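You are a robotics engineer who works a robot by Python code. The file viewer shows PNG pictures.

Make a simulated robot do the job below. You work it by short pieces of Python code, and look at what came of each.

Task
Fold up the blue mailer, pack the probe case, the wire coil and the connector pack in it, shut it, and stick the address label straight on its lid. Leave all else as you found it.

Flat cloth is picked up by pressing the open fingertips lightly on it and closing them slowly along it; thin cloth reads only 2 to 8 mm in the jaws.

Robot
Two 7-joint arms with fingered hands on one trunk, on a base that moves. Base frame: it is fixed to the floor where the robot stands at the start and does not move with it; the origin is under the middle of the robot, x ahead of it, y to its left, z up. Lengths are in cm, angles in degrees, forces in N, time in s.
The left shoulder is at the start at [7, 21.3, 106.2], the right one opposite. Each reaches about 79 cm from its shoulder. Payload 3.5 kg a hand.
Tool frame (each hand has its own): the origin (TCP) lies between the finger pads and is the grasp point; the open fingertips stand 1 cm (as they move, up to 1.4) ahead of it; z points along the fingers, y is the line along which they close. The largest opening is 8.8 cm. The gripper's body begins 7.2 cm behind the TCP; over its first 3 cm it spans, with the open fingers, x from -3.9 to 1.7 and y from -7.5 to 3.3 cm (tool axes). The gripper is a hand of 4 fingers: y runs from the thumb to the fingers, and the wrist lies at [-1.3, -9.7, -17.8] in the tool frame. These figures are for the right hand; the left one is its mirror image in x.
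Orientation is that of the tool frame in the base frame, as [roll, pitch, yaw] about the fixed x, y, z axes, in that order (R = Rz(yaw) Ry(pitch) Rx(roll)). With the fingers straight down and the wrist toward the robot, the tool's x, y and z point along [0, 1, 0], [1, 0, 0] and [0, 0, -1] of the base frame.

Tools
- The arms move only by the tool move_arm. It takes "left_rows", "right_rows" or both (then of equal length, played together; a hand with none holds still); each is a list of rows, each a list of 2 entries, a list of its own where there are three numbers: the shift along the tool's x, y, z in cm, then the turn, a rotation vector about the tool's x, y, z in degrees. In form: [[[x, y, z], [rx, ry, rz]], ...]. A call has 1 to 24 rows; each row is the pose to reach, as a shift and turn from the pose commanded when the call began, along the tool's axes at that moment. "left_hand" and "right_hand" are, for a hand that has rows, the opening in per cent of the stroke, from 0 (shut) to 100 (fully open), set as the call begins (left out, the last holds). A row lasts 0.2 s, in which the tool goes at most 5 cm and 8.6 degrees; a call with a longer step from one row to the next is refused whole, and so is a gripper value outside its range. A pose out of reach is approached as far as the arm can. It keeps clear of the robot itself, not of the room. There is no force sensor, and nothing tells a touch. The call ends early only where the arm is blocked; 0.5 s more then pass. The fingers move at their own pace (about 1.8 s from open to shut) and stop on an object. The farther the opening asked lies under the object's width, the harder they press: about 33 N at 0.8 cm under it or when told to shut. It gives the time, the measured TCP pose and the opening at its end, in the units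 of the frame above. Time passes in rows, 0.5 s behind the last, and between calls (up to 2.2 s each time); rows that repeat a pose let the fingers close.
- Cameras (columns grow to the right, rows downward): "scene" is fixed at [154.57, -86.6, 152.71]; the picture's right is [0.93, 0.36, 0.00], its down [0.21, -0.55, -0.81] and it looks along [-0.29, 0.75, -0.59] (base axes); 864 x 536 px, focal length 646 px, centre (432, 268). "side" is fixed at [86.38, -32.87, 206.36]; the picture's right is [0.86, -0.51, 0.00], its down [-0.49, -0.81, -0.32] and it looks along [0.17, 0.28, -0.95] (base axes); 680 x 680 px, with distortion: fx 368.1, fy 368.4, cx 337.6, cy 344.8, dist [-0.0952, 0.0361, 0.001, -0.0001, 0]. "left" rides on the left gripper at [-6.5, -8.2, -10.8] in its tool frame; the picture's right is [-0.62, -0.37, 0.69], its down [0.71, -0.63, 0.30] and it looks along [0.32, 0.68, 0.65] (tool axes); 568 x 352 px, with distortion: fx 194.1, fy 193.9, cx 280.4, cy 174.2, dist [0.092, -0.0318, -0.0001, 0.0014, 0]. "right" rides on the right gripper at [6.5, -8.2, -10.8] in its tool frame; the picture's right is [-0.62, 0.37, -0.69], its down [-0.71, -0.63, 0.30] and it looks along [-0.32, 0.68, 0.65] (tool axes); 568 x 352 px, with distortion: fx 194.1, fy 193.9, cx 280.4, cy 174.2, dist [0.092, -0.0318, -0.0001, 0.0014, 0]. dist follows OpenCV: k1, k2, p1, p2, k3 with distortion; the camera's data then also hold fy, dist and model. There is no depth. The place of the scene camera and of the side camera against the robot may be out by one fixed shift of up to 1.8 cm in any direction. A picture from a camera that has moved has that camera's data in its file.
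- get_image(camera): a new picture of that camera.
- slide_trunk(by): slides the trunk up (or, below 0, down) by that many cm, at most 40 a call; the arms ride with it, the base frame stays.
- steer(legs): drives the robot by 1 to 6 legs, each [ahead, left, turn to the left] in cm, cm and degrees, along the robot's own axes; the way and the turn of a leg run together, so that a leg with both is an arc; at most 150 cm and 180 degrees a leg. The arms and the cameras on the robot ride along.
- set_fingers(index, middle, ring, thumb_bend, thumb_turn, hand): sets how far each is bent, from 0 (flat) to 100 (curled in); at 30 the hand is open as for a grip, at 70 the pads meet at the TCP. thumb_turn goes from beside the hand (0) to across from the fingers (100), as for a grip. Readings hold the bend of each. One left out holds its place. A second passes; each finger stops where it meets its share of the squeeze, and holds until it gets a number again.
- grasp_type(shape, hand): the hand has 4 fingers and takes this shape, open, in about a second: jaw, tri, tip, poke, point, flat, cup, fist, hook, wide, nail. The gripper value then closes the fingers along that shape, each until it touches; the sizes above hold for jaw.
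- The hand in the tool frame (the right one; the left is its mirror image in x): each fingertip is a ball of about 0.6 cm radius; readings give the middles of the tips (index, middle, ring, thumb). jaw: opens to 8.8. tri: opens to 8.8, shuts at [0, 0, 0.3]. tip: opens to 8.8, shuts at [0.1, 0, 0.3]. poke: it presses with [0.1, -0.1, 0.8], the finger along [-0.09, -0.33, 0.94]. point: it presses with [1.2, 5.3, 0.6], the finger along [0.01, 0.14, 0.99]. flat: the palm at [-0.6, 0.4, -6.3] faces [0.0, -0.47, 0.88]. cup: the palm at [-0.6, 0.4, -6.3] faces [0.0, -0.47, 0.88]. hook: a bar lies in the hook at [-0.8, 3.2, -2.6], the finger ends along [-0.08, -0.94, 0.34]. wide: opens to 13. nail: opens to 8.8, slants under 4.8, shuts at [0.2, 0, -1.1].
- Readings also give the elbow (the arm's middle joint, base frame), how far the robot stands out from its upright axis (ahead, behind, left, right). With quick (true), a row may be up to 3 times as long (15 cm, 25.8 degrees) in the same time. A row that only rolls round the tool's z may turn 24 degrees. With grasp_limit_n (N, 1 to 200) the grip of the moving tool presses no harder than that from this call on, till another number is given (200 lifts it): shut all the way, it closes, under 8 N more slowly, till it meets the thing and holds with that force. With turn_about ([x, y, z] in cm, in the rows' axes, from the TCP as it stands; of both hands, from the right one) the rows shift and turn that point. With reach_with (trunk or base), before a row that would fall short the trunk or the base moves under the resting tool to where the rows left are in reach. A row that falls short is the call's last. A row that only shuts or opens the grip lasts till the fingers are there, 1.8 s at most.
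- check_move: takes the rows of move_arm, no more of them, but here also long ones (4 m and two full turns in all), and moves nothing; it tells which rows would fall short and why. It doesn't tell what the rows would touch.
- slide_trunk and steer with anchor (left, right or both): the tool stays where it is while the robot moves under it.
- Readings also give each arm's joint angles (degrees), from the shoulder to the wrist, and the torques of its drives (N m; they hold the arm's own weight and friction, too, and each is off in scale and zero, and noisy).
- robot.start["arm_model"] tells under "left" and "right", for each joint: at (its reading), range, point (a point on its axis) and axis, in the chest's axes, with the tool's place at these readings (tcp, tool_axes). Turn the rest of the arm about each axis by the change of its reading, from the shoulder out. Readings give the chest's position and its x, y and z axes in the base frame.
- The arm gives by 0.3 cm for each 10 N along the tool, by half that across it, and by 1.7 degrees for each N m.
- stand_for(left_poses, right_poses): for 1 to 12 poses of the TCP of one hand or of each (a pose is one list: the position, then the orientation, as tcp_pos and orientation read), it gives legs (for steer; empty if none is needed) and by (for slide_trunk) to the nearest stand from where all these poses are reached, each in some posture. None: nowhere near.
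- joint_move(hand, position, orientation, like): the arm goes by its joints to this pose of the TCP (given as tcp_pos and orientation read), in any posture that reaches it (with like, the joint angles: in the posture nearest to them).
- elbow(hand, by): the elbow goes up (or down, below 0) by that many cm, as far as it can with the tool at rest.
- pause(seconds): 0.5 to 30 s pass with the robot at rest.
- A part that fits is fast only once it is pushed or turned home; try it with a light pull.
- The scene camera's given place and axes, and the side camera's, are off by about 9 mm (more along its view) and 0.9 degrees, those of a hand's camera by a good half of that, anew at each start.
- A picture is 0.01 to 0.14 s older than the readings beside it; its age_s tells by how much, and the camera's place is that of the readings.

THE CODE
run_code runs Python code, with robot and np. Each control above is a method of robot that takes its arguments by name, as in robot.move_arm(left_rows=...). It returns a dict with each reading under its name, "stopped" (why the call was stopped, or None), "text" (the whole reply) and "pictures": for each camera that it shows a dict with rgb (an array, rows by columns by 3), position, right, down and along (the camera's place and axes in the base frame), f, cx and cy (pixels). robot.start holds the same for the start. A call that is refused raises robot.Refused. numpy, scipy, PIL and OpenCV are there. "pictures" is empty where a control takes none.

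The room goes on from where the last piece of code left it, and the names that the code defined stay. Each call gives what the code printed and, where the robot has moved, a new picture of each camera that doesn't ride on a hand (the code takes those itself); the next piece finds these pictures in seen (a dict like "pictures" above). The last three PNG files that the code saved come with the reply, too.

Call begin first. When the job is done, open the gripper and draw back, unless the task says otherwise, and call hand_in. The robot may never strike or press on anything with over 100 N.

Request:
begin()

```text
The code runs in /workdir/runs/start0.
clock: 0.0
left_tcp_pos: [40.59, 38.85, 101.48]
left_orientation: [179.9, 0.0, 89.9]
left_gripper_width: 8.76
left_shape: jaw
left_bend: [30.0, 30.0, 30.0, 30.0, 97.0]
left_fingertips: [[-0.51, 4.89, 0.21], [0.85, 5.07, 0.31], [2.27, 4.99, 0.06], [0.08, -5.05, 0.05]]
left_joint angles: [153.4, -9.7, -69.7, 120.9, -63.5, -14.5, -20.0]
left_joint torques: [7.12, -2.67, -2.44, -3.82, -0.35, 0.22, -0.03]
left_elbow: [20.83, 19.19, 132.33]
right_tcp_pos: [55.97, -5.08, 100.53]
right_orientation: [-179.9, 0.0, 90.1]
right_gripper_width: 8.76
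right_shape: jaw
right_bend: [30.0, 30.0, 30.0, 30.0, 97.0]
right_fingertips: [[0.47, 4.97, 0.18], [-0.87, 5.06, 0.21], [-2.35, 4.95, 0.09], [-0.04, -4.98, 0.1]]
right_joint angles: [141.4, 8.1, 51.6, 92.2, 53.2, -12.9, -6.5]
right_joint torques: [12.21, 3.49, 3.87, -4.77, -0.3, 0.7, 0.09]
right_elbow: [26.86, -23.19, 127.96]
trunk travel left (down, up): [-62.5, 21.5]
robot x, y, heading: [0.23, -0.09, -0.0]
stands out: [62.3, 26.5, 44.7, 29.9]
chest position: [0.42, 0.17, 106.26]
chest axes: [[1.0, 0.0, -0.0028], [0.0, 1.0, -0.0007], [0.0028, 0.0007, 1.0]]
at 0 s; pictures: scene, side
```

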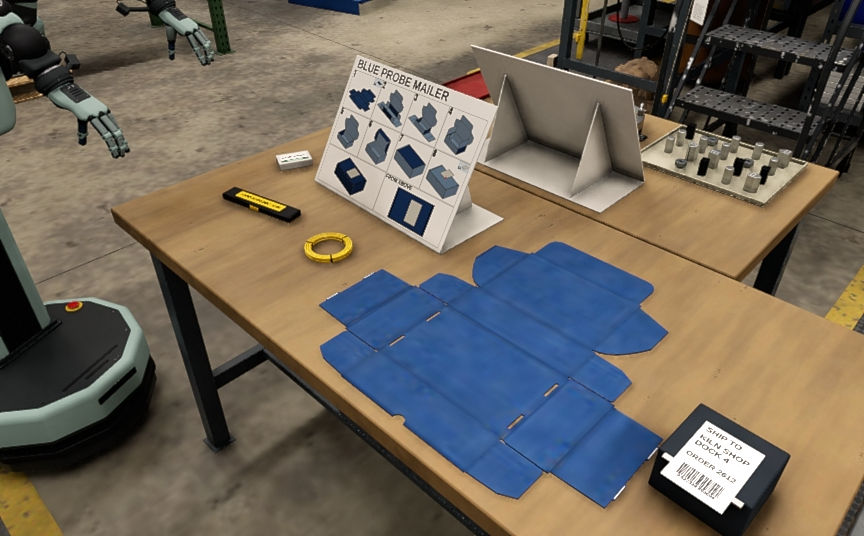

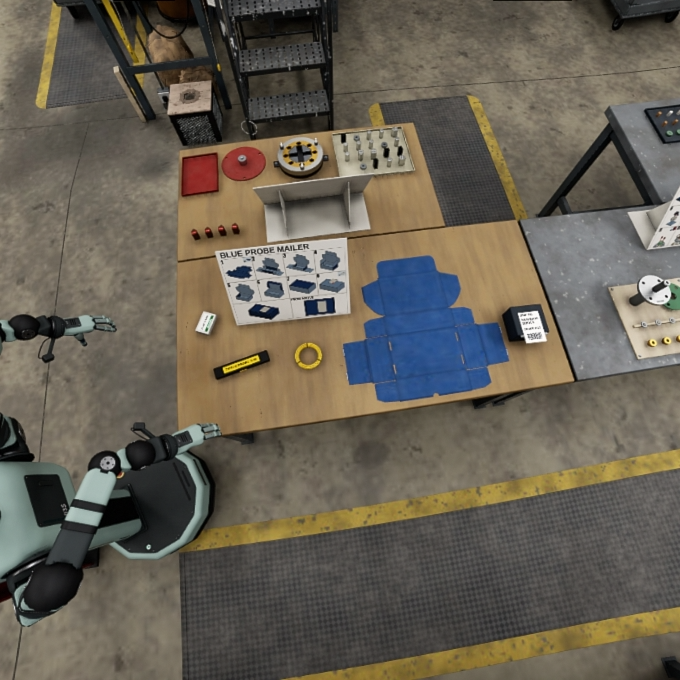

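```python
import cv2, numpy as np, json
from PIL import Image
print(robot.start.keys())
print(robot.start['arm_model'])
for k,v in robot.start['pictures'].items():
    print(k,{a:(b if a!='rgb' else b.shape) for a,b in v.items()})
def crop(p,x0,y0,x1,y1,s,name):
    im=Image.fromarray(p['rgb'] if isinstance(p,dict) else p).crop((x0,y0,x1,y1)).resize((int((x1-x0)*s),int((y1-y0)*s)),Image.LANCZOS); im.save(name)
P=robot.start['pictures']
crop(P['scene'],300,40,520,260,5,'a.png')
crop(P['side'],200,225,365,335,7,'b.png')
crop(P['scene'],300,220,820,536,2.6,'c.png')
```

```text
dict_keys(['stopped', 'text', 'clock', 'left_tcp_pos', 'left_orientation', 'left_gripper_width', 'left_shape', 'left_bend', 'left_fingertips', 'left_joint angles', 'left_joint torques', 'left_elbow', 'right_tcp_pos', 'right_orientation', 'right_gripper_width', 'right_shape', 'right_bend', 'right_fingertips', 'right_joint angles', 'right_joint torques', 'right_elbow', 'trunk travel left (down, up)', 'robot x, y, heading', 'stands out', 'chest position', 'chest axes', 'pictures', 'arm_model'])
{'left': {'at': [153.38, -9.69, -69.66, 120.91, -63.54, -14.48, -19.96], 'range': [[-66.0, 170.0], [-23.0, 147.0], [-147.0, 147.0], [2.0, 144.0], [-84.0, 84.0], [-115.0, 115.0], [-172.0, 172.0]], 'point': [[6.7, 14.46, 0.05], [6.7, 21.21, 0.05], [10.59, 19.72, 7.86], [20.76, 18.9, 26.05], [24.67, 39.35, 17.93], [30.27, 39.97, 13.39], [33.6, 39.97, 9.01]], 'axis': [[0.0, -1.0, -0.0007], [-0.8953, -0.0003, 0.4456], [-0.4392, 0.1689, -0.8824], [-0.8134, 0.3423, 0.4704], [0.5728, 0.3299, 0.7504], [0.2714, -0.9401, 0.2061], [-0.6057, -0.0004, 0.7957]], 'slides': [False, False, False, False, False, False, False], 'tcp': [40.04, 38.72, -4.35], 'tool_axes': [[0.0002, 1.0, 0.0007], [1.0, -0.0002, 0.0049], [0.0049, 0.0007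, -1.0]]}, 'right': {'at': [141.45, 8.14, 51.58, 92.23, 53.22, -12.88, -6.55], 'range': [[-66.0, 170.0], [-23.0, 147.0], [-147.0, 147.0], [2.0, 144.0], [-84.0, 84.0], [-115.0, 115.0], [-172.0, 172.0]], 'point': [[6.7, -14.62, 0.02], [6.7, -21.37, 0.02], [12.14, -22.62, 6.89], [26.45, -23.32, 22.05], [40.07, -6.34, 16.98], [45.61, -6.52, 12.34], [48.94, -6.51, 7.96]], 'axis': [[0.0, -1.0, -0.0007], [0.7838, 0.0004, -0.621], [0.6148, -0.1421, 0.7758], [-0.5595, 0.6148, 0.5559], [-0.6359, 0.1119, -0.7636], [-0.0908, -0.9934, -0.0699], [0.6054, 0.0007, -0.7959]], 'slides': [False, False, False, False, False, False, False], 'tcp': [55.38, -5.24, -5.4], 'tool_axes': [[0.0001, 1.0, 0.0009], [1.0, -0.0001, 0.0045], [0.0045, 0.0009, -1.0]]}}
scene {'position': array([154.57, -86.6 , 152.71]), 'right': array([0.9321, 0.3623, 0.    ]), 'down': array([ 0.2134, -0.5492, -0.808 ]), 'along': array([-0.2927,  0.7531, -0.5892]), 'f': 645.8, 'cx': 432.0, 'cy': 268.0, 'age_s': 0.051, 'rgb': (536, 864, 3)}
right {'position': array([ 47.63,   1.45, 111.47]), 'right': array([ 0.3682, -0.6194,  0.6934]), 'down': array([-0.6307, -0.7144, -0.3032]), 'along': array([ 0.6831, -0.3257, -0.6536]), 'f': 194.1, 'cx': 280.4, 'cy': 174.2, 'fy': 193.9, 'dist': array([ 0.092 , -0.0318, -0.0001,  0.0014,  0.    ]), 'model': 'radial', 'age_s': 0.043, 'rgb': (352, 568, 3)}
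left {'position': array([ 32.36,  32.34, 112.35]), 'right': array([-0.3694, -0.6197, -0.6924]), 'down': array([-0.6306,  0.7145, -0.303 ]), 'along': array([ 0.6825,  0.3247, -0.6547]), 'f': 194.1, 'cx': 280.4, 'cy': 174.2, 'fy': 193.9, 'dist': array([ 0.092 , -0.0318, -0.0001,  0.0014,  0.    ]), 'model': 'radial', 'age_s': 0.054, 'rgb': (352, 568, 3)}
side {'position': array([ 86.38, -32.87, 206.36]), 'right': array([ 0.8577, -0.5141,  0.    ]), 'down': array([-0.4866, -0.8118, -0.3229]), 'along': array([ 0.166 ,  0.2769, -0.9464]), 'f': 368.1, 'cx': 337.6, 'cy': 344.8, 'fy': 368.4, 'dist': array([-0.0952,  0.0361,  0.001 , -0.0001,  0.    ]), 'model': 'radial', 'age_s': 0.053, 'rgb': (680, 680, 3)}
at 0 s; pictures: a.png, b.png, c.png
```

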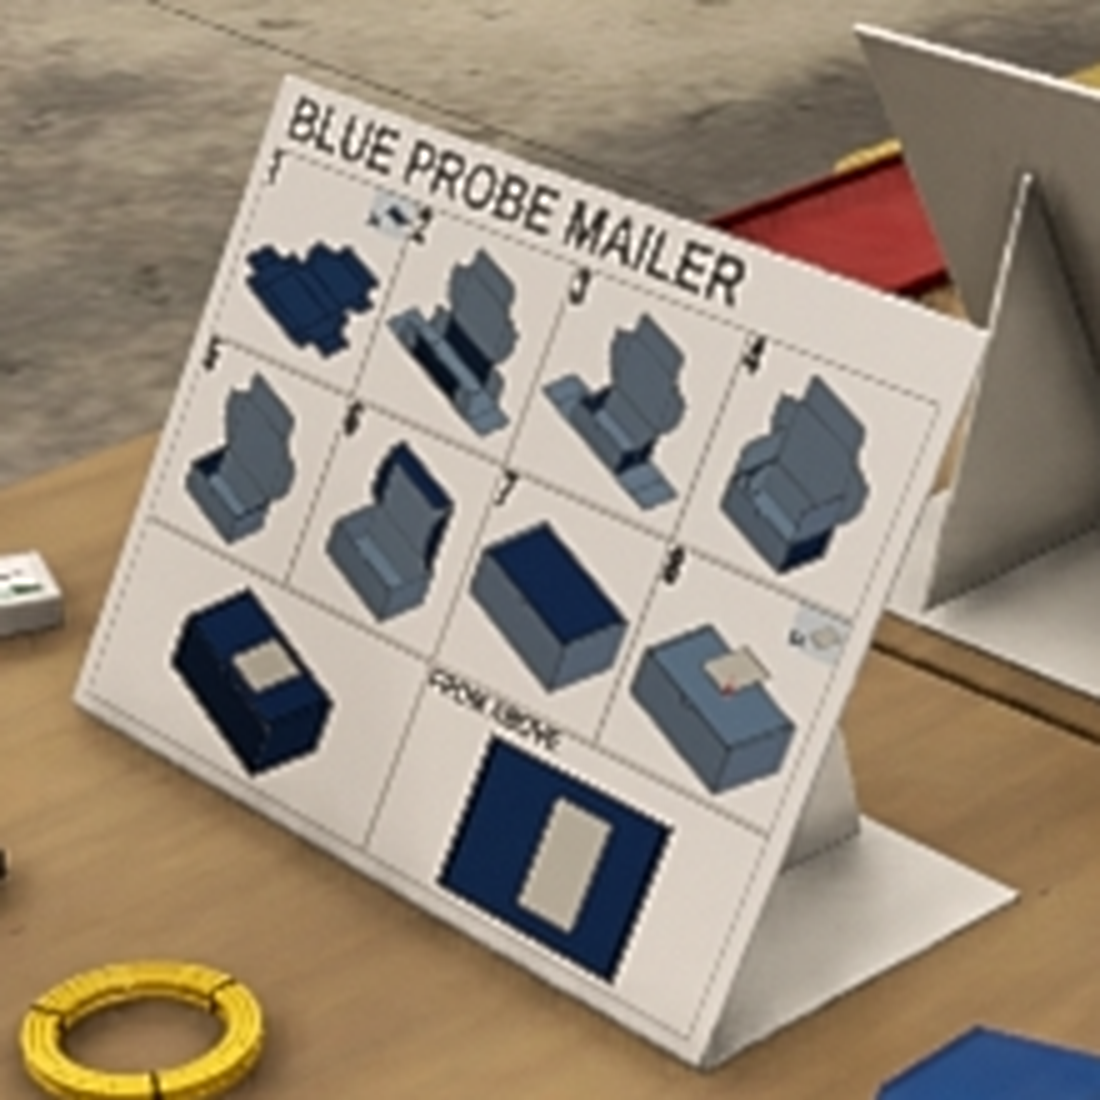

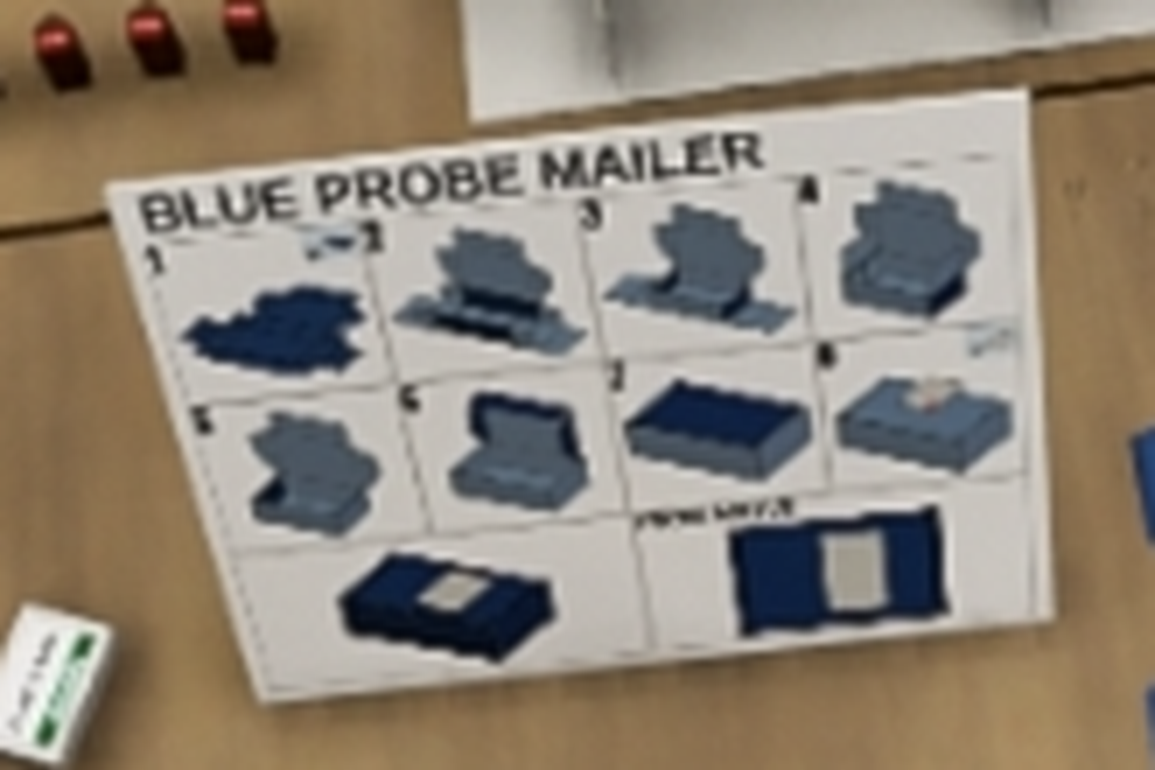

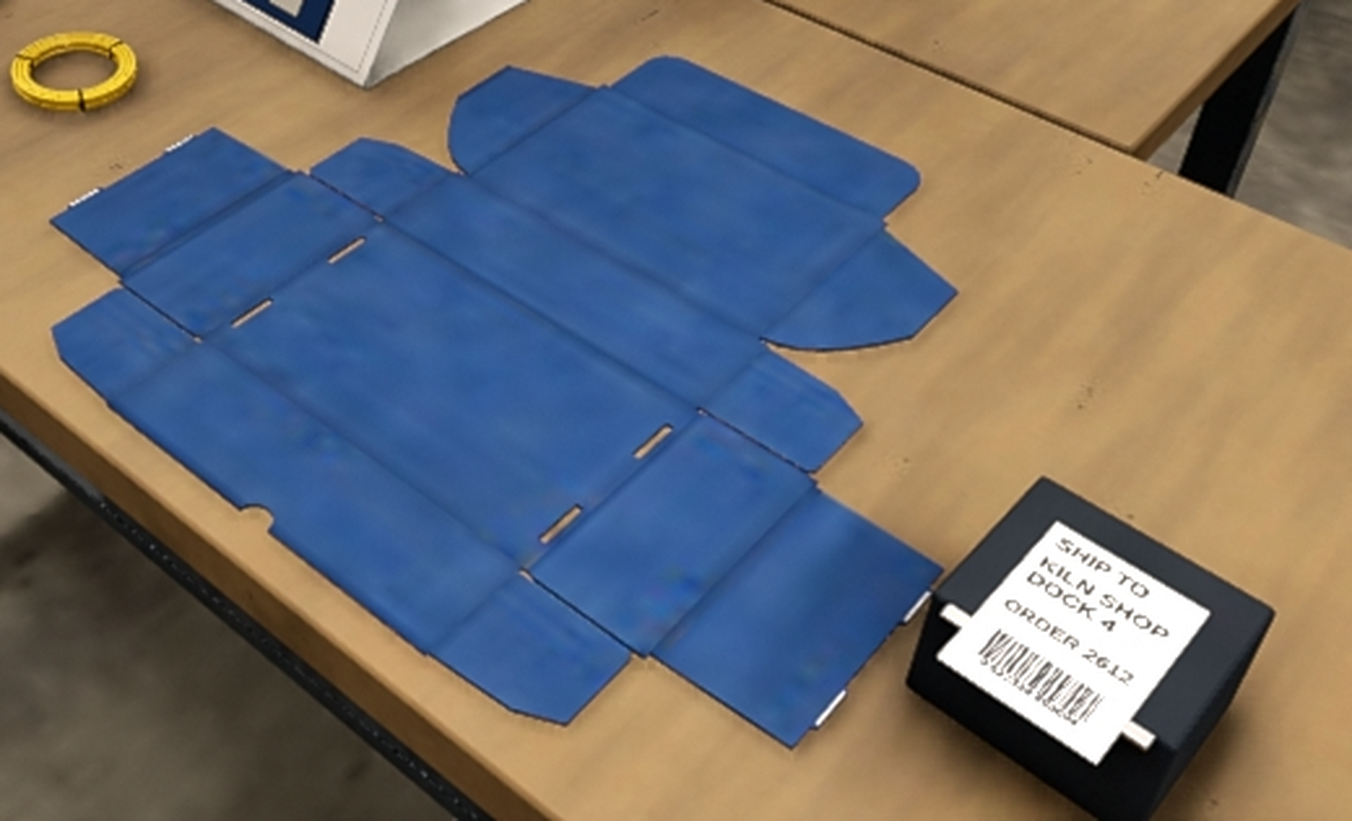

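```python
from scipy.spatial.transform import Rotation as Rot
np.set_printoptions(precision=2,suppress=True,linewidth=160)
def Kof(p): return np.array([[p['f'],0,p['cx']],[0,p.get('fy',p['f']),p['cy']],[0,0,1.]])
def Dof(p): return np.array(p.get('dist',np.zeros(5)),float)
def Rof(p): return np.array([p['right'],p['down'],p['along']],float)
def ray(p,u,v):
    n=cv2.undistortPointsIter(np.array([[[u,v]]],float),Kof(p),Dof(p),None,None,(cv2.TERM_CRITERIA_COUNT|cv2.TERM_CRITERIA_EPS,50,1e-9))[0,0]
    d=Rof(p).T@np.array([n[0],n[1],1.]); return np.array(p['position'],float),d/np.linalg.norm(d)
def proj(p,X):
    X=np.atleast_2d(np.array(X,float)); c=(X-p['position'])@Rof(p).T
    uv,_=cv2.projectPoints(c,np.zeros(3),np.zeros(3),Kof(p),Dof(p)); return uv[:,0]
def onz(p,u,v,z):
    o,d=ray(p,u,v); return o+d*(z-o[2])/d[2]
def tri(*obs):
    A=np.zeros((3,3));b=np.zeros(3);rs=[]
    for p,u,v in obs:
        o,d=ray(p,u,v);M=np.eye(3)-np.outer(d,d);A+=M;b+=M@o;rs.append((o,M))
    X=np.linalg.solve(A,b); return X,[round(float(np.linalg.norm(M@(X-o))),2) for o,M in rs]
crop(P['side'],330,240,570,415,6,'a.png')
sc,sd=P['scene'],P['side']
for a,b in [((319.5,305),(348,385)),((382,269),(343.5,344)),((605,507),(508.5,361)),((663,439),(498,322)),((111,208),(178,436)),((329,247),(308.5,355.5)),((397,417),(436,394))]:
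    print(tri((sc,*a),(sd,*b)))
```

```text
(array([103.85, -10.67,  79.7 ]), [0.3, 0.3])
(array([110.09,   2.83,  80.22]), [0.52, 0.52])
(array([157.92, -33.54,  80.52]), [0.57, 0.57])
(array([163.93, -19.68,  80.62]), [0.8, 0.8])
(array([44.1 ,  3.45, 79.15]), [0.93, 0.93])
(array([97.13,  5.57, 80.31]), [0.45, 0.45])
(array([127.81, -29.71,  80.86]), [0.79, 0.79])
at 0 s; pictures: a.png
```

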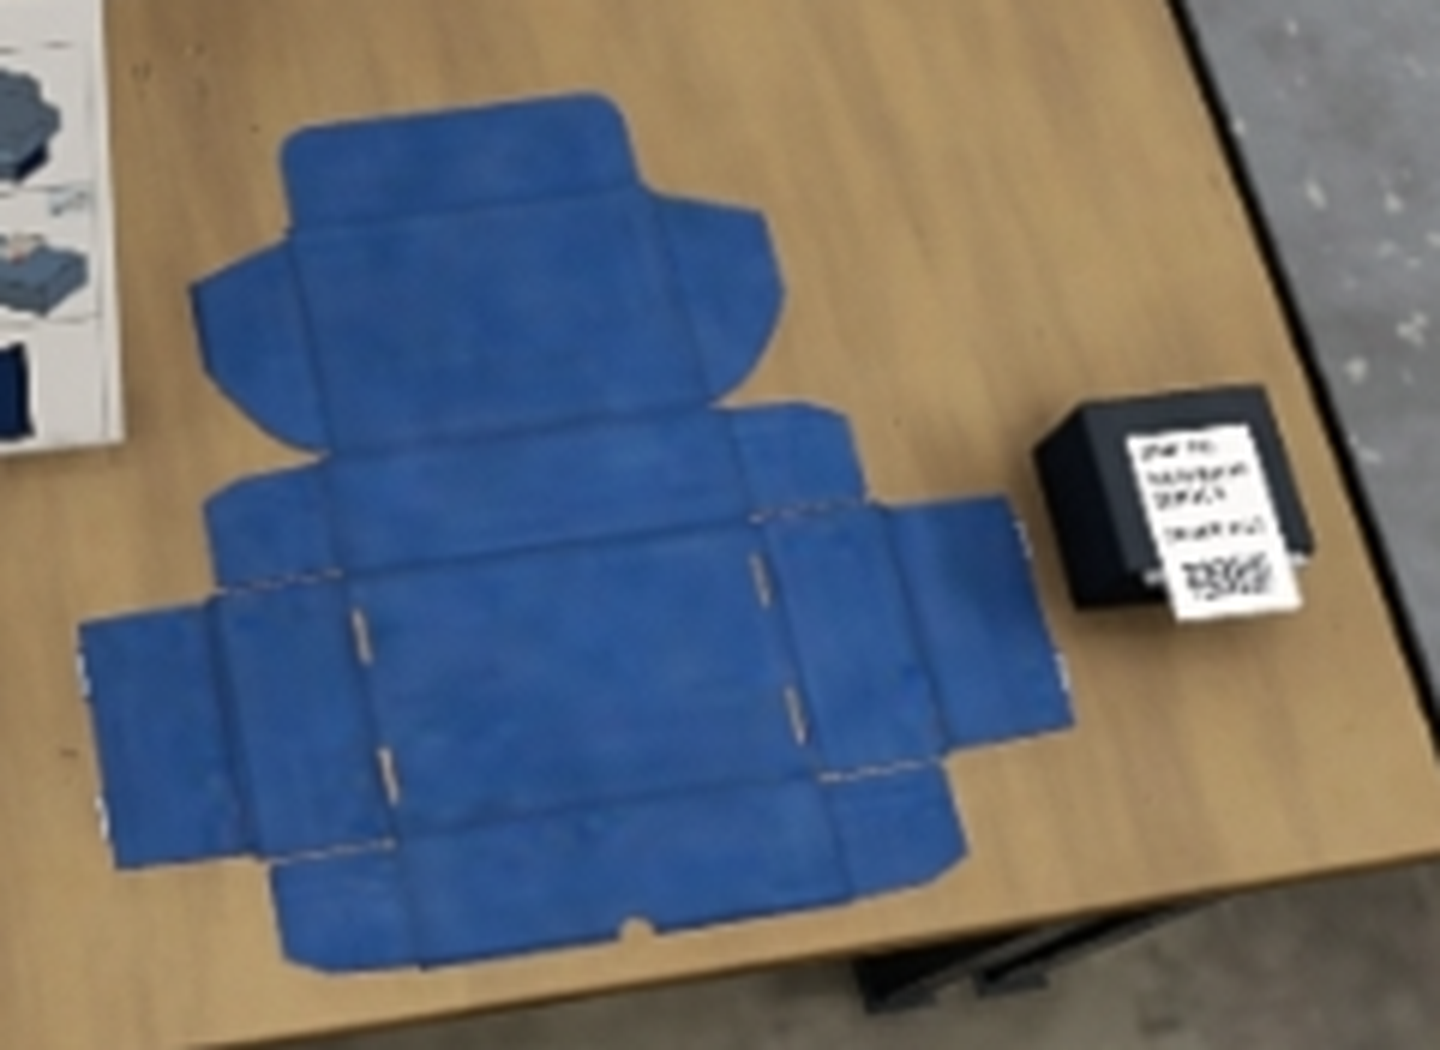

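```python
def rectify(p,org,ang,xr,yr,z,s=12,grid=5,name=None):
    c,sn=np.cos(np.radians(ang)),np.sin(np.radians(ang))
    xs=np.arange(xr[0],xr[1],1/s); ys=np.arange(yr[1],yr[0],-1/s)
    X,Y=np.meshgrid(xs,ys)
    W=np.stack([org[0]+c*X-sn*Y,org[1]+sn*X+c*Y,np.full_like(X,z)],-1).reshape(-1,3)
    cam=(W-p['position'])@Rof(p).T
    x=cam[:,0]/cam[:,2];y=cam[:,1]/cam[:,2];k=Dof(p);r2=x*x+y*y
    rad=1+k[0]*r2+k[1]*r2**2+k[4]*r2**3
    xd=x*rad+2*k[2]*x*y+k[3]*(r2+2*x*x); yd=y*rad+k[2]*(r2+2*y*y)+2*k[3]*x*y
    K=Kof(p);u=K[0,0]*xd+K[0,2];v=K[1,1]*yd+K[1,2]
    bad=(cam[:,2]<=0)|(r2>3.2);u[bad]=-10
    im=cv2.remap(p['rgb'],u.reshape(X.shape).astype(np.float32),v.reshape(X.shape).astype(np.float32),cv2.INTER_CUBIC)
    if grid:
        ov=im.copy()
        for gx in np.arange(np.ceil(xr[0]/grid)*grid,xr[1],grid):
            a=int(round((gx-xr[0])*s));cv2.line(ov,(a,0),(a,im.shape[0]),(255,255,255),1);cv2.putText(im,'%g'%gx,(a+2,12),0,0.4,(255,0,0),1);cv2.putText(ov,'%g'%gx,(a+2,12),0,0.4,(255,0,0),1)
        for gy in np.arange(np.ceil(yr[0]/grid)*grid,yr[1],grid):
            a=int(round((yr[1]-gy)*s));cv2.line(ov,(0,a),(im.shape[1],a),(255,255,255),1);cv2.putText(im,'%g'%gy,(2,a-2),0,0.4,(255,0,0),1);cv2.putText(ov,'%g'%gy,(2,a-2),0,0.4,(255,0,0),1)
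        im=cv2.addWeighted(ov,0.25,im,0.75,0)
    if name: Image.fromarray(im).save(name)
    return im
rectify(sc,(133.5,-15.5),-23,(-40,55),(-25,45),80.2,s=15,name='a.png')
rectify(sd,(133.5,-15.5),-23,(-100,60),(-30,60),80.2,s=9,name='b.png');
```

```text
at 0 s; pictures: a.png, b.png
```

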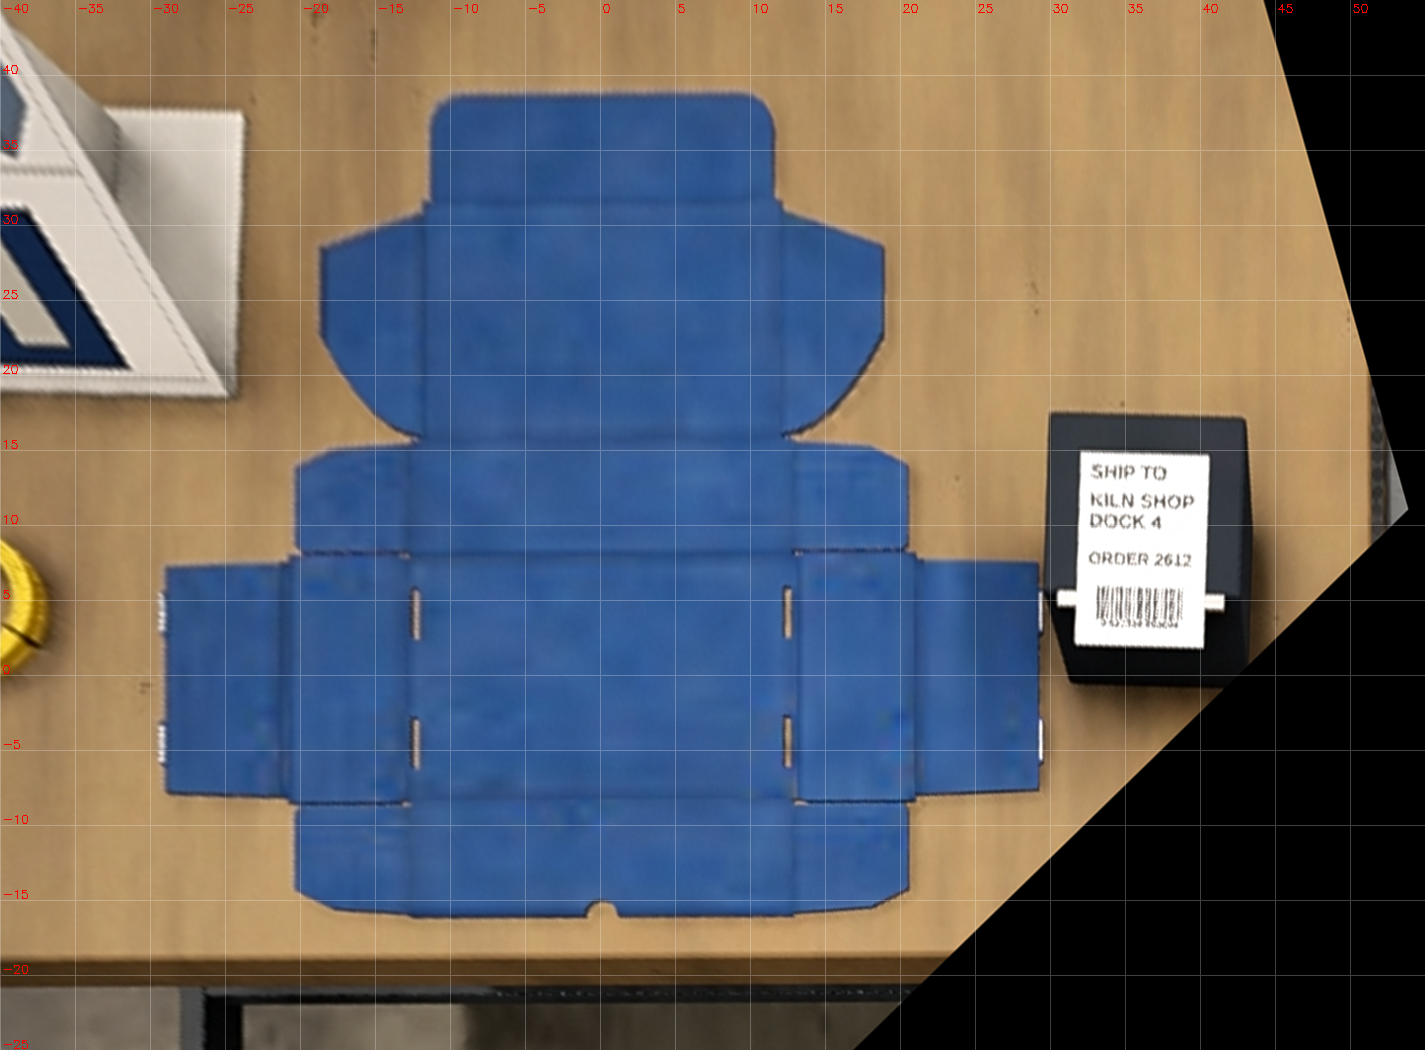

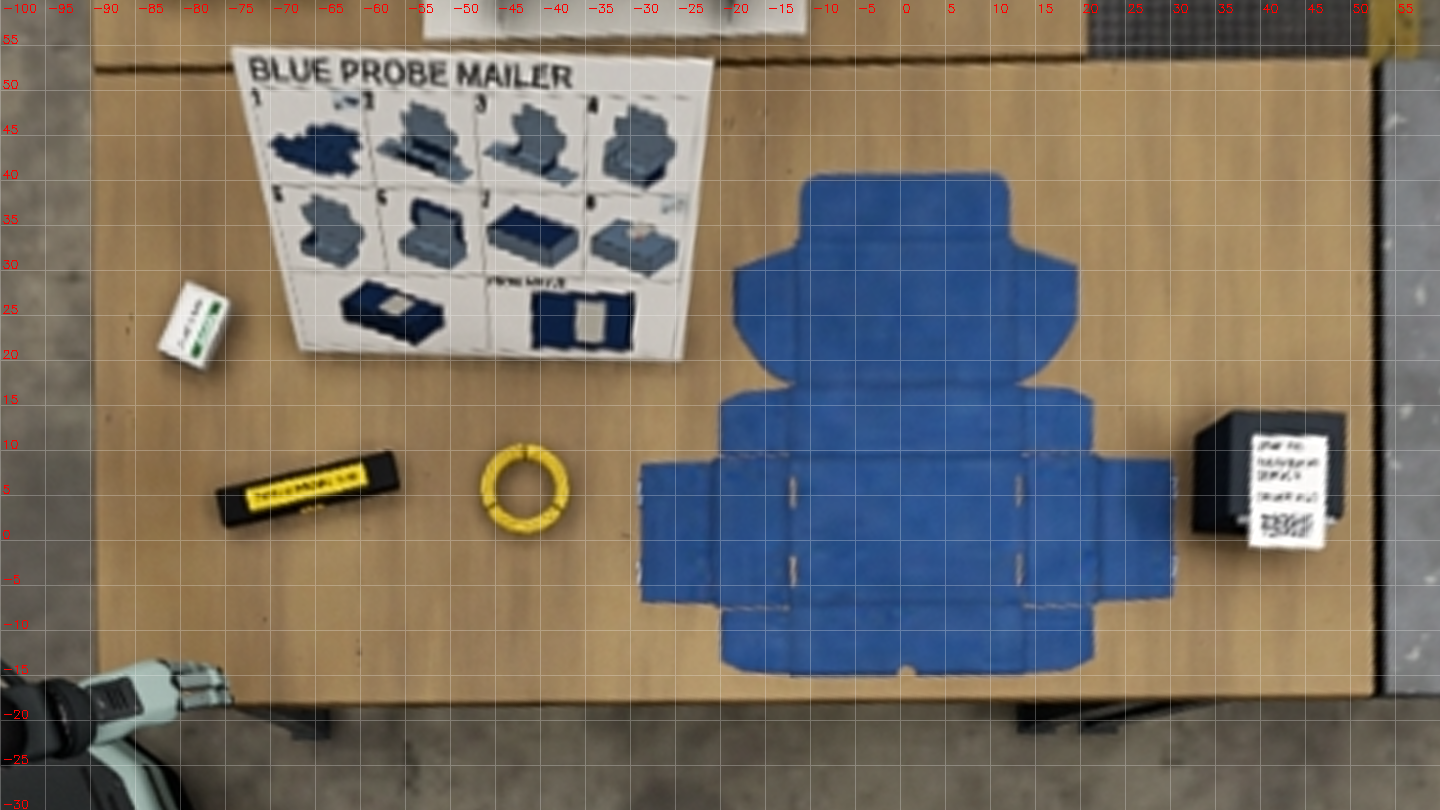

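```python
Image.fromarray(np.vstack([cv2.resize(P['left']['rgb'],None,fx=2,fy=2),cv2.resize(P['right']['rgb'],None,fx=2,fy=2)])).save('a.png')
for z in (25,30,35):
    print(z,[onz(sd,*uv,z) for uv in [(213,490),(205,530),(185,452),(160,557),(120,553)]])
print(tri((sc,74,306),(sd,149,546)))
def toB0(X):
    a=np.radians(-23);c,s=np.cos(a),np.sin(a);d=np.array(X)-[133.5,-15.5,0]
    return np.array([c*d[0]+s*d[1],-s*d[0]+c*d[1],d[2]])
print(toB0(onz(sc,218,447,0)),toB0(onz(sd,247,441,0)),toB0(onz(sd,480,406,0)),toB0(onz(sd,497,403,0)),toB0([0,0,0]))
crop(sd,0,300,340,640,4,'b.png')
crop(sc,0,180,520,536,2.6,'c.png')
```

```text
25 [array([ 31.23, -11.35,  25.  ]), array([ 20.36, -25.22,  25.  ]), array([26.82, 11.23, 25.  ]), array([ -2.57, -25.27,  25.  ]), array([-18.18, -14.61,  25.  ])]
30 [array([ 32.75, -11.95,  30.  ]), array([ 22.18, -25.43,  30.  ]), array([28.46, 10.02, 30.  ]), array([ -0.11, -25.48,  30.  ]), array([-15.3 , -15.12,  30.  ])]
35 [array([ 34.27, -12.54,  35.  ]), array([ 24.  , -25.64,  35.  ]), array([30.11,  8.8 , 35.  ]), array([  2.34, -25.69,  35.  ]), array([-12.41, -15.62,  35.  ])]
(array([ 20.35, -12.85,  55.62]), [12.33, 12.33])
[-81.87 -13.9    0.  ] [-83.88 -13.06   0.  ] [ 48.35 -12.26   0.  ] [ 58.66 -12.07   0.  ] [-128.94  -37.89    0.  ]
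at 0 s; pictures: a.png, b.png, c.png
```

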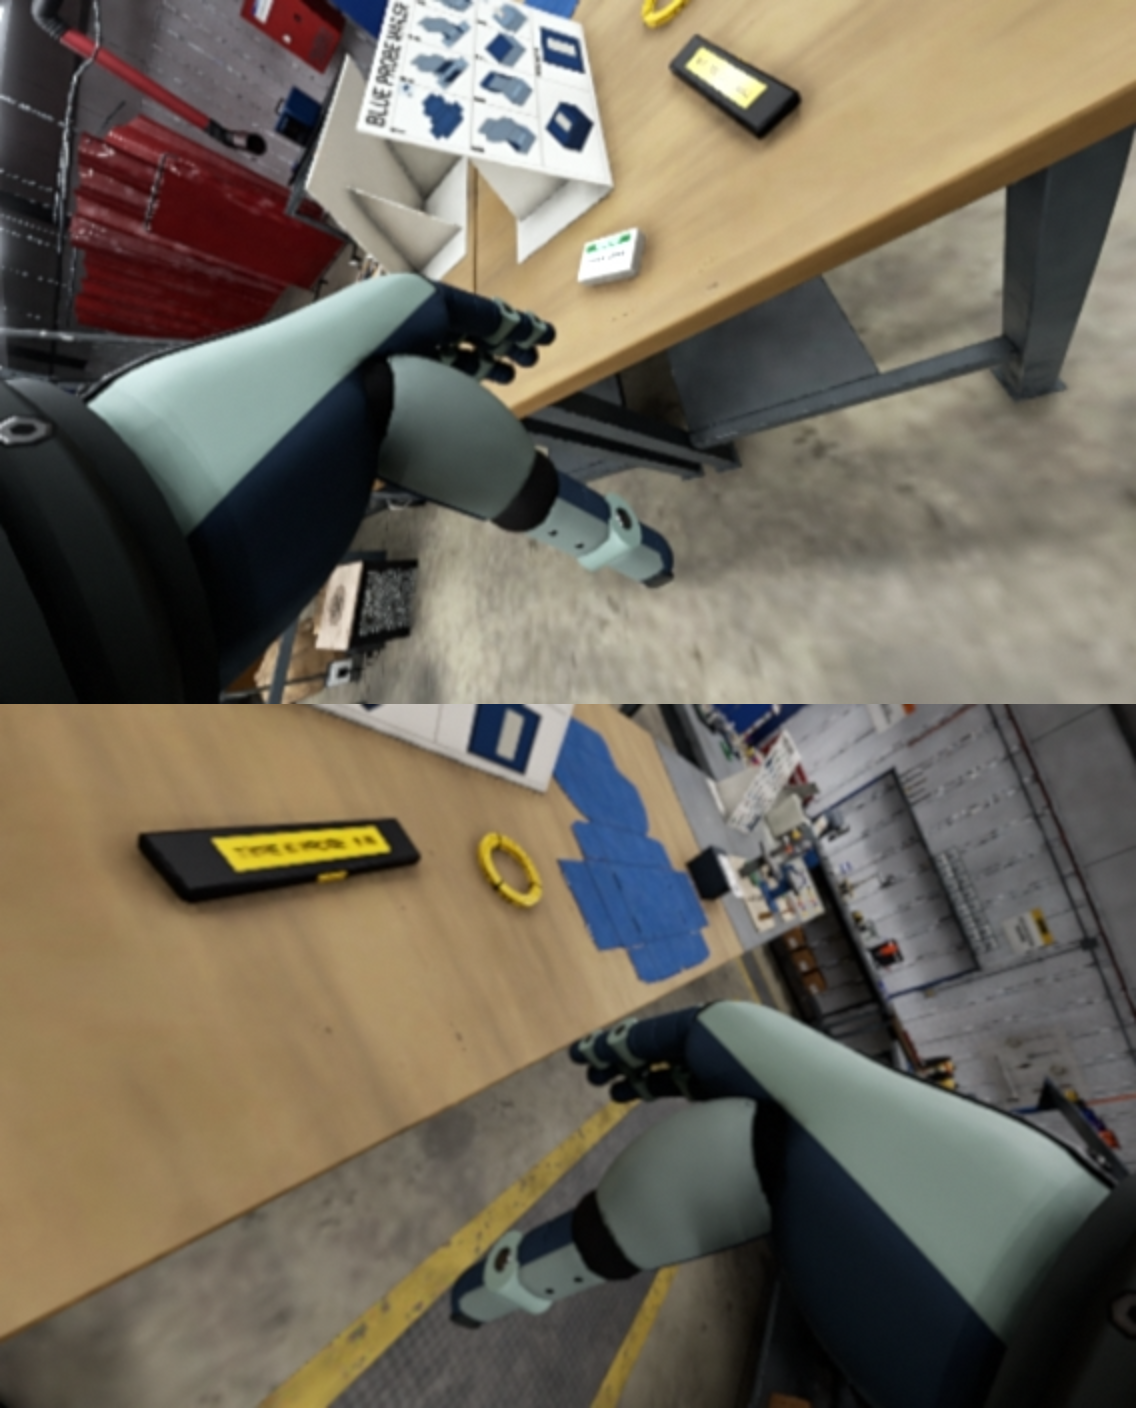

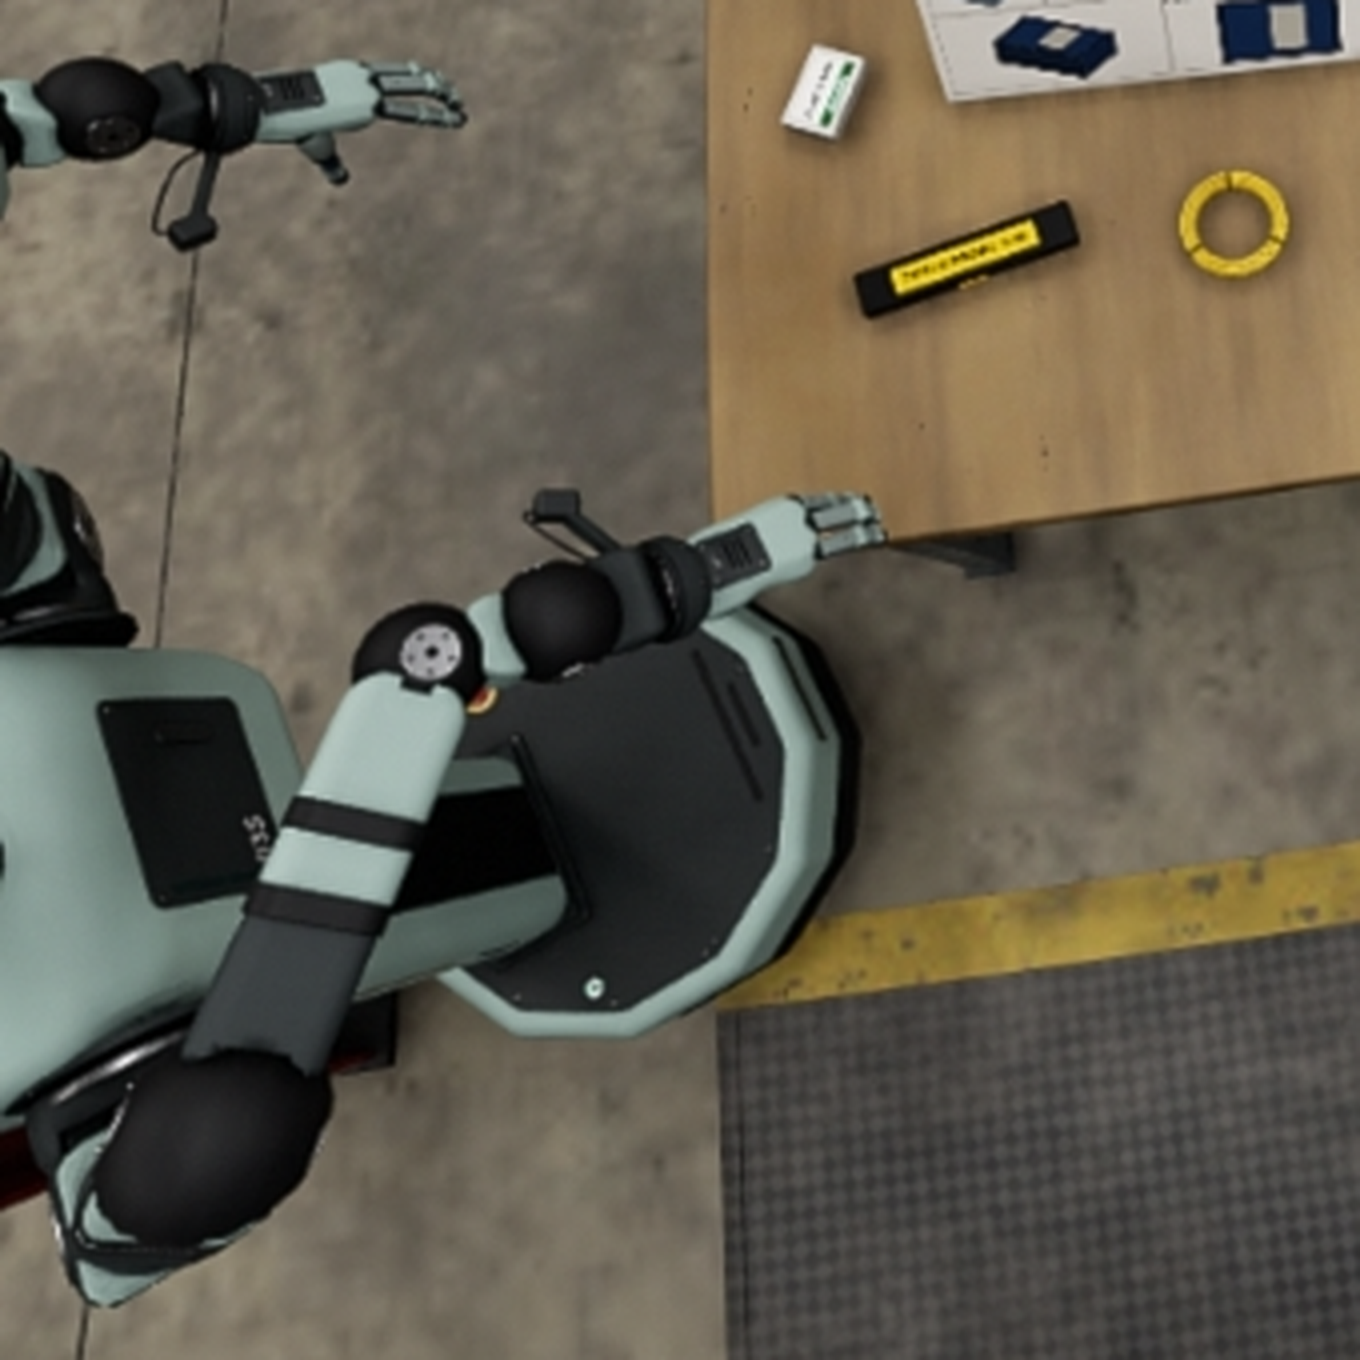

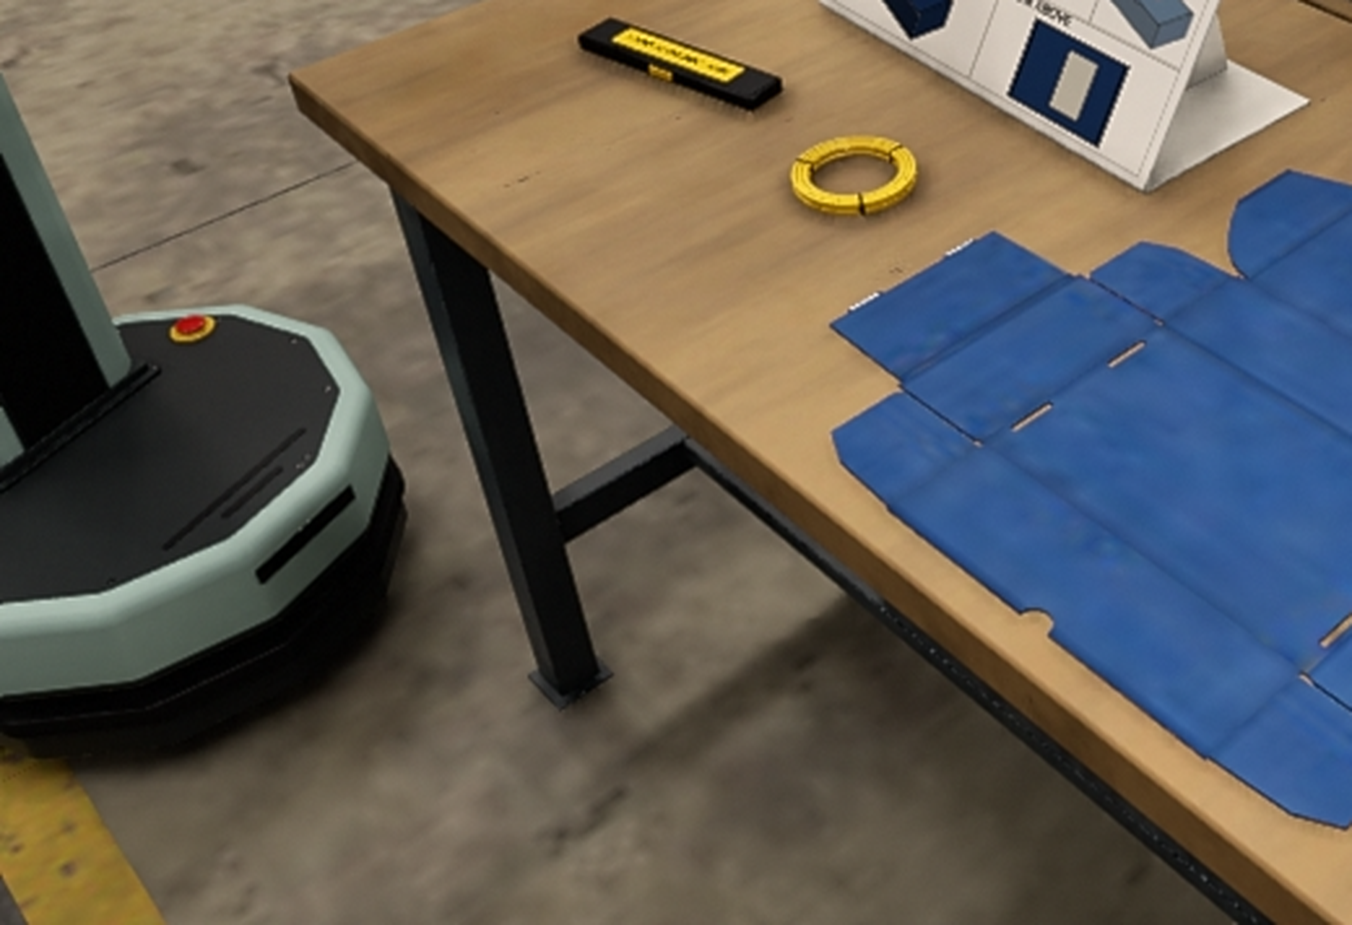

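```python
BANG=-23.0; BORG=np.array([133.5,-15.5,0.])
def Rz(a): return Rot.from_euler('z',a,degrees=True).as_matrix()
def Rx(a): return Rot.from_euler('x',a,degrees=True).as_matrix()
def Ry(a): return Rot.from_euler('y',a,degrees=True).as_matrix()
def toB(X): return (np.array(X,float)-BORG)@Rz(BANG)
def toW(X): return np.array(X,float)@Rz(BANG).T+BORG
S=dict(robot.start)
def upd(r):
    for k,v in r.items():
        if k!='pictures': S[k]=v
    if r.get('stopped'): print('STOPPED:',r['stopped'])
    return r
def base():
    x,y,h=S['robot x, y, heading']; b=toB([x,y,0]); return np.array([b[0],b[1],h-BANG])
def drive_to(bx,by,hd=None,**kw):
    x,y,h=base(); d=Rz(h).T@np.array([bx-x,by-y,0])
    legs=[]
    if np.hypot(d[0],d[1])>0.2: legs.append([float(d[0]),float(d[1]),0])
    if hd is not None and abs(hd-h)>0.3: legs.append([0,0,float(hd-h)])
    r=upd(robot.steer(legs=legs,**kw)); print('base',base()); return r
r=drive_to(-110,-70,90)
r=drive_to(-45,-62,90)
print(r['text'])
```

```text
base [-110.19  -69.76   89.7 ]
base [-44.44 -61.91  89.9 ]
clock: 9.2
left_tcp_pos: [48.47, -1.99, 101.55]
left_orientation: [179.5, 0.6, 157.0]
left_gripper_width: 8.76
left_shape: jaw
left_bend: [30.0, 30.0, 30.0, 30.0, 97.0]
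left_fingertips: [[-0.51, 4.89, 0.21], [0.85, 5.07, 0.31], [2.27, 4.99, 0.06], [0.08, -5.05, 0.05]]
left_joint angles: [157.8, -10.1, -74.1, 127.3, -65.2, -16.0, -26.5]
left_joint torques: [5.64, -2.6, -1.88, -4.18, -0.49, 0.23, 0.03]
left_elbow: [58.23, -29.78, 133.09]
right_tcp_pos: [94.5, -5.23, 100.72]
right_orientation: [179.8, 0.5, 157.4]
right_gripper_width: 8.76
right_shape: jaw
right_bend: [30.0, 30.0, 30.0, 30.0, 97.0]
right_fingertips: [[0.47, 4.97, 0.18], [-0.87, 5.06, 0.21], [-2.35, 4.95, 0.09], [-0.04, -4.98, 0.1]]
right_joint angles: [146.6, 10.7, 54.4, 101.8, 55.4, -10.5, -1.5]
right_joint torques: [11.37, 3.19, 4.07, -4.72, -0.11, 0.54, 0.06]
right_elbow: [100.26, -41.58, 129.83]
trunk travel left (down, up): [-62.5, 21.5]
robot x, y, heading: [68.4, -55.12, 66.9]
stands out: [62.2, 26.4, 45.0, 30.6]
chest position: [69.47, -51.21, 106.74]
chest axes: [[0.389, 0.9205, -0.0357], [-0.9212, 0.3892, -0.0018], [0.0122, 0.0336, 0.9994]]
at 9 s; pictures: scene, side
```

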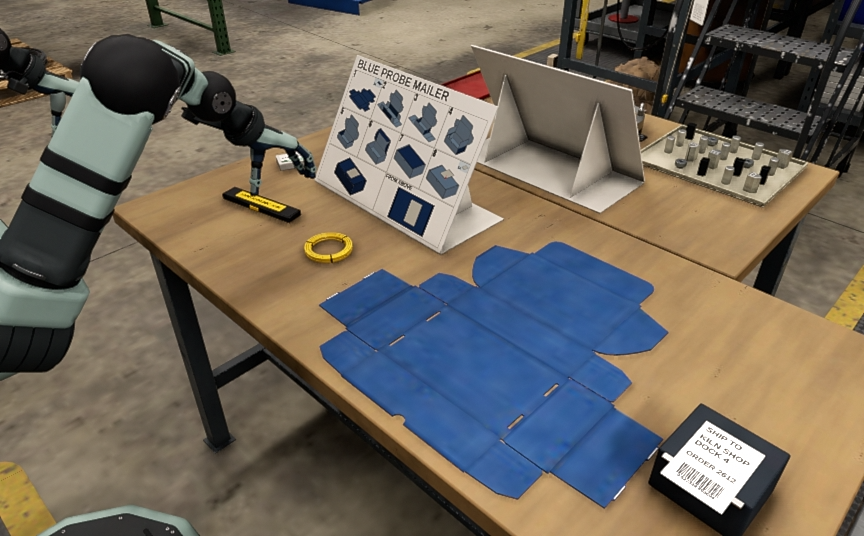

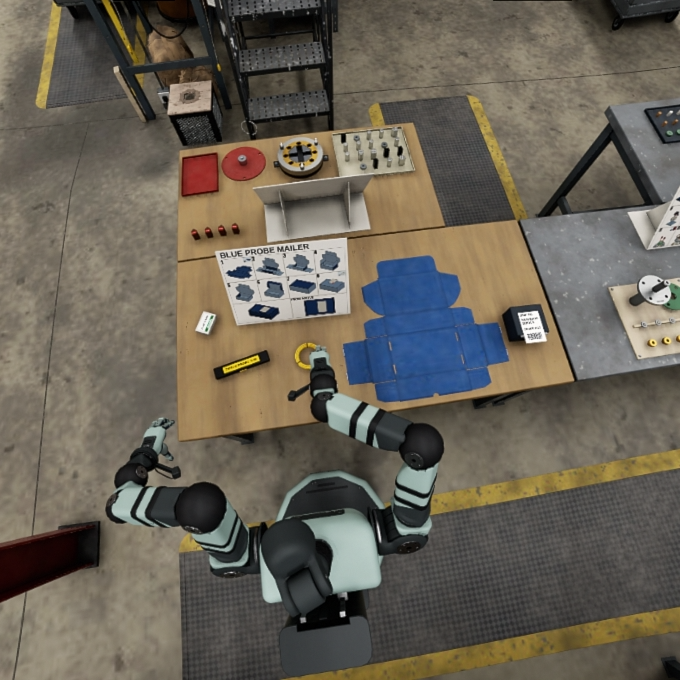

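```python
from scipy.spatial.transform import Slerp
from scipy.optimize import least_squares
def pose(h):
    return toB(S[h+'_tcp_pos']), Rz(BANG).T@Rot.from_euler('xyz',S[h+'_orientation'],degrees=True).as_matrix()
R0=np.array([[-1.,0,0],[0,1,0],[0,0,-1]])   # fingers down, wrist toward robot (bench frame)
CMD={}
def sync(*hs):
    for h in (hs or ('left','right')): CMD[h]=pose(h)
sync()
def rdist(A,B): return np.degrees(np.linalg.norm(Rot.from_matrix(A.T@B).as_rotvec()))
def interp(a,b,t):
    rv=Rot.from_matrix(a[1].T@b[1]).as_rotvec()
    return a[0]+(b[0]-a[0])*t, a[1]@Rot.from_rotvec(rv*t).as_matrix()
def torow(c,q):
    return [[float(x) for x in c[1].T@(q[0]-c[0])],[float(x) for x in Rot.from_matrix(c[1].T@q[1]).as_rotvec(degrees=True)]]
def densify(paths,step,astep):
    hs=list(paths); n=max(len(paths[h]) for h in hs)
    out={h:[] for h in hs}; prev={h:CMD[h] for h in hs}
    for i in range(n):
        tg={}
        for h in hs:
            q=paths[h][min(i,len(paths[h])-1)]
            tg[h]=(np.array(q[0],float) if q[0] is not None else prev[h][0], q[1] if q[1] is not None else prev[h][1])
        k=max(1,int(np.ceil(max(max(np.linalg.norm(tg[h][0]-prev[h][0])/step,rdist(tg[h][1],prev[h][1])/astep) for h in hs)-1e-6)))
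        for h in hs:
            out[h]+= [interp(prev[h],tg[h],(j+1)/k) for j in range(k)]; prev[h]=tg[h]
    return out
def mv(left=None,right=None,step=4.0,astep=8.0,lh=None,rh=None,quiet=False,**kw):
    paths={}
    for h,p in (('left',left),('right',right)):
        if p is not None: paths[h]=[p] if isinstance(p,tuple) else p
    D=densify(paths,step,astep); n=len(next(iter(D.values())))
    for i in range(0,n,24):
        a=dict(kw)
        for h in D: a[h+'_rows']=[torow(CMD[h],q) for q in D[h][i:i+24]]
        if i==0:
            if lh is not None:a['left_hand']=lh
            if rh is not None:a['right_hand']=rh
        r=upd(robot.move_arm(**a))
        for h in D: CMD[h]=D[h][min(i+24,n)-1]
        if r.get('stopped'):
            print(r['text'][-500:]); 
            for h in D: print(h,'err',pose(h)[0]-CMD[h][0],rdist(pose(h)[1],CMD[h][1])); 
            sync(*D); raise RuntimeError('stopped')
    if not quiet:
        for h in D: print(h,'at',pose(h)[0],'err',pose(h)[0]-CMD[h][0],'ang %.1f'%rdist(pose(h)[1],CMD[h][1]),'q',S[h+'_joint angles'])
    return r
AM=robot.start['arm_model']
def fk(h,q):
    m=AM[h]; R=np.eye(3);t=np.zeros(3);pts=[]
    for i in range(7):
        p=R@np.array(m['point'][i])+t; a=R@np.array(m['axis'][i]); a/=np.linalg.norm(a); pts.append(p)
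        Q=Rot.from_rotvec(a*np.radians(q[i]-m['at'][i])).as_matrix()
        R=Q@R; t=Q@(t-p)+p
    return R@np.array(m['tcp'])+t, R@np.array(m['tool_axes']).T, np.array(pts)
def chest(): return toB(S['chest position']), Rz(BANG).T@np.array(S['chest axes']).T
def fkB(h,q,ch=None):
    c,Rc=ch or chest(); p,R,pts=fk(h,q); return Rc@p+c,Rc@R,pts@Rc.T+c
for h in ('left','right'):
    p,R,pts=fkB(h,S[h+'_joint angles']); print(p,pose(h)[0],rdist(R,pose(h)[1]))
    print((pts-p)@R)
def camB(p):
    q=dict(p); q['position']=toB(p['position'])
    for k in ('right','down','along'): q[k]=Rz(BANG).T@np.array(p[k],float)
    return q
def grab(c):
    r=robot.get_image(camera=c); return camB(r['pictures'][c])
def show(ims,name,s=2):
    Image.fromarray(np.vstack([cv2.resize(p['rgb'] if isinstance(p,dict) else p,None,fx=s,fy=s,interpolation=cv2.INTER_CUBIC) for p in ims])).save(name)
r=robot.get_image(camera='right'); print(r.keys()); print(r['text'])
show([grab('left'),grab('right')],'a.png')
```

```text
[-83.52 -21.2  101.89] [-83.55 -20.79 101.55] 0.22999321740770523
[[-24.13 -29.94  -4.77]
 [-17.38 -29.96  -4.83]
 [-18.98 -26.3  -12.73]
 [-20.02 -16.84 -31.29]
 [  0.37 -15.3  -22.27]
 [  1.26  -9.68 -17.79]
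 [  1.26  -6.37 -13.39]]
[-39.82  -6.08 100.9 ] [-39.91  -5.78 100.72] 0.210993887433868
[[ -9.2  -45.11  -5.88]
 [-15.95 -45.14  -5.84]
 [-17.65 -40.08 -12.9 ]
 [-19.33 -26.63 -28.76]
 [ -1.23 -15.02 -22.67]
 [ -1.26  -9.69 -17.79]
 [ -1.26  -6.38 -13.39]]
dict_keys(['stopped', 'text', 'taken', 'pictures'])
taken
at 9 s; pictures: a.png
```

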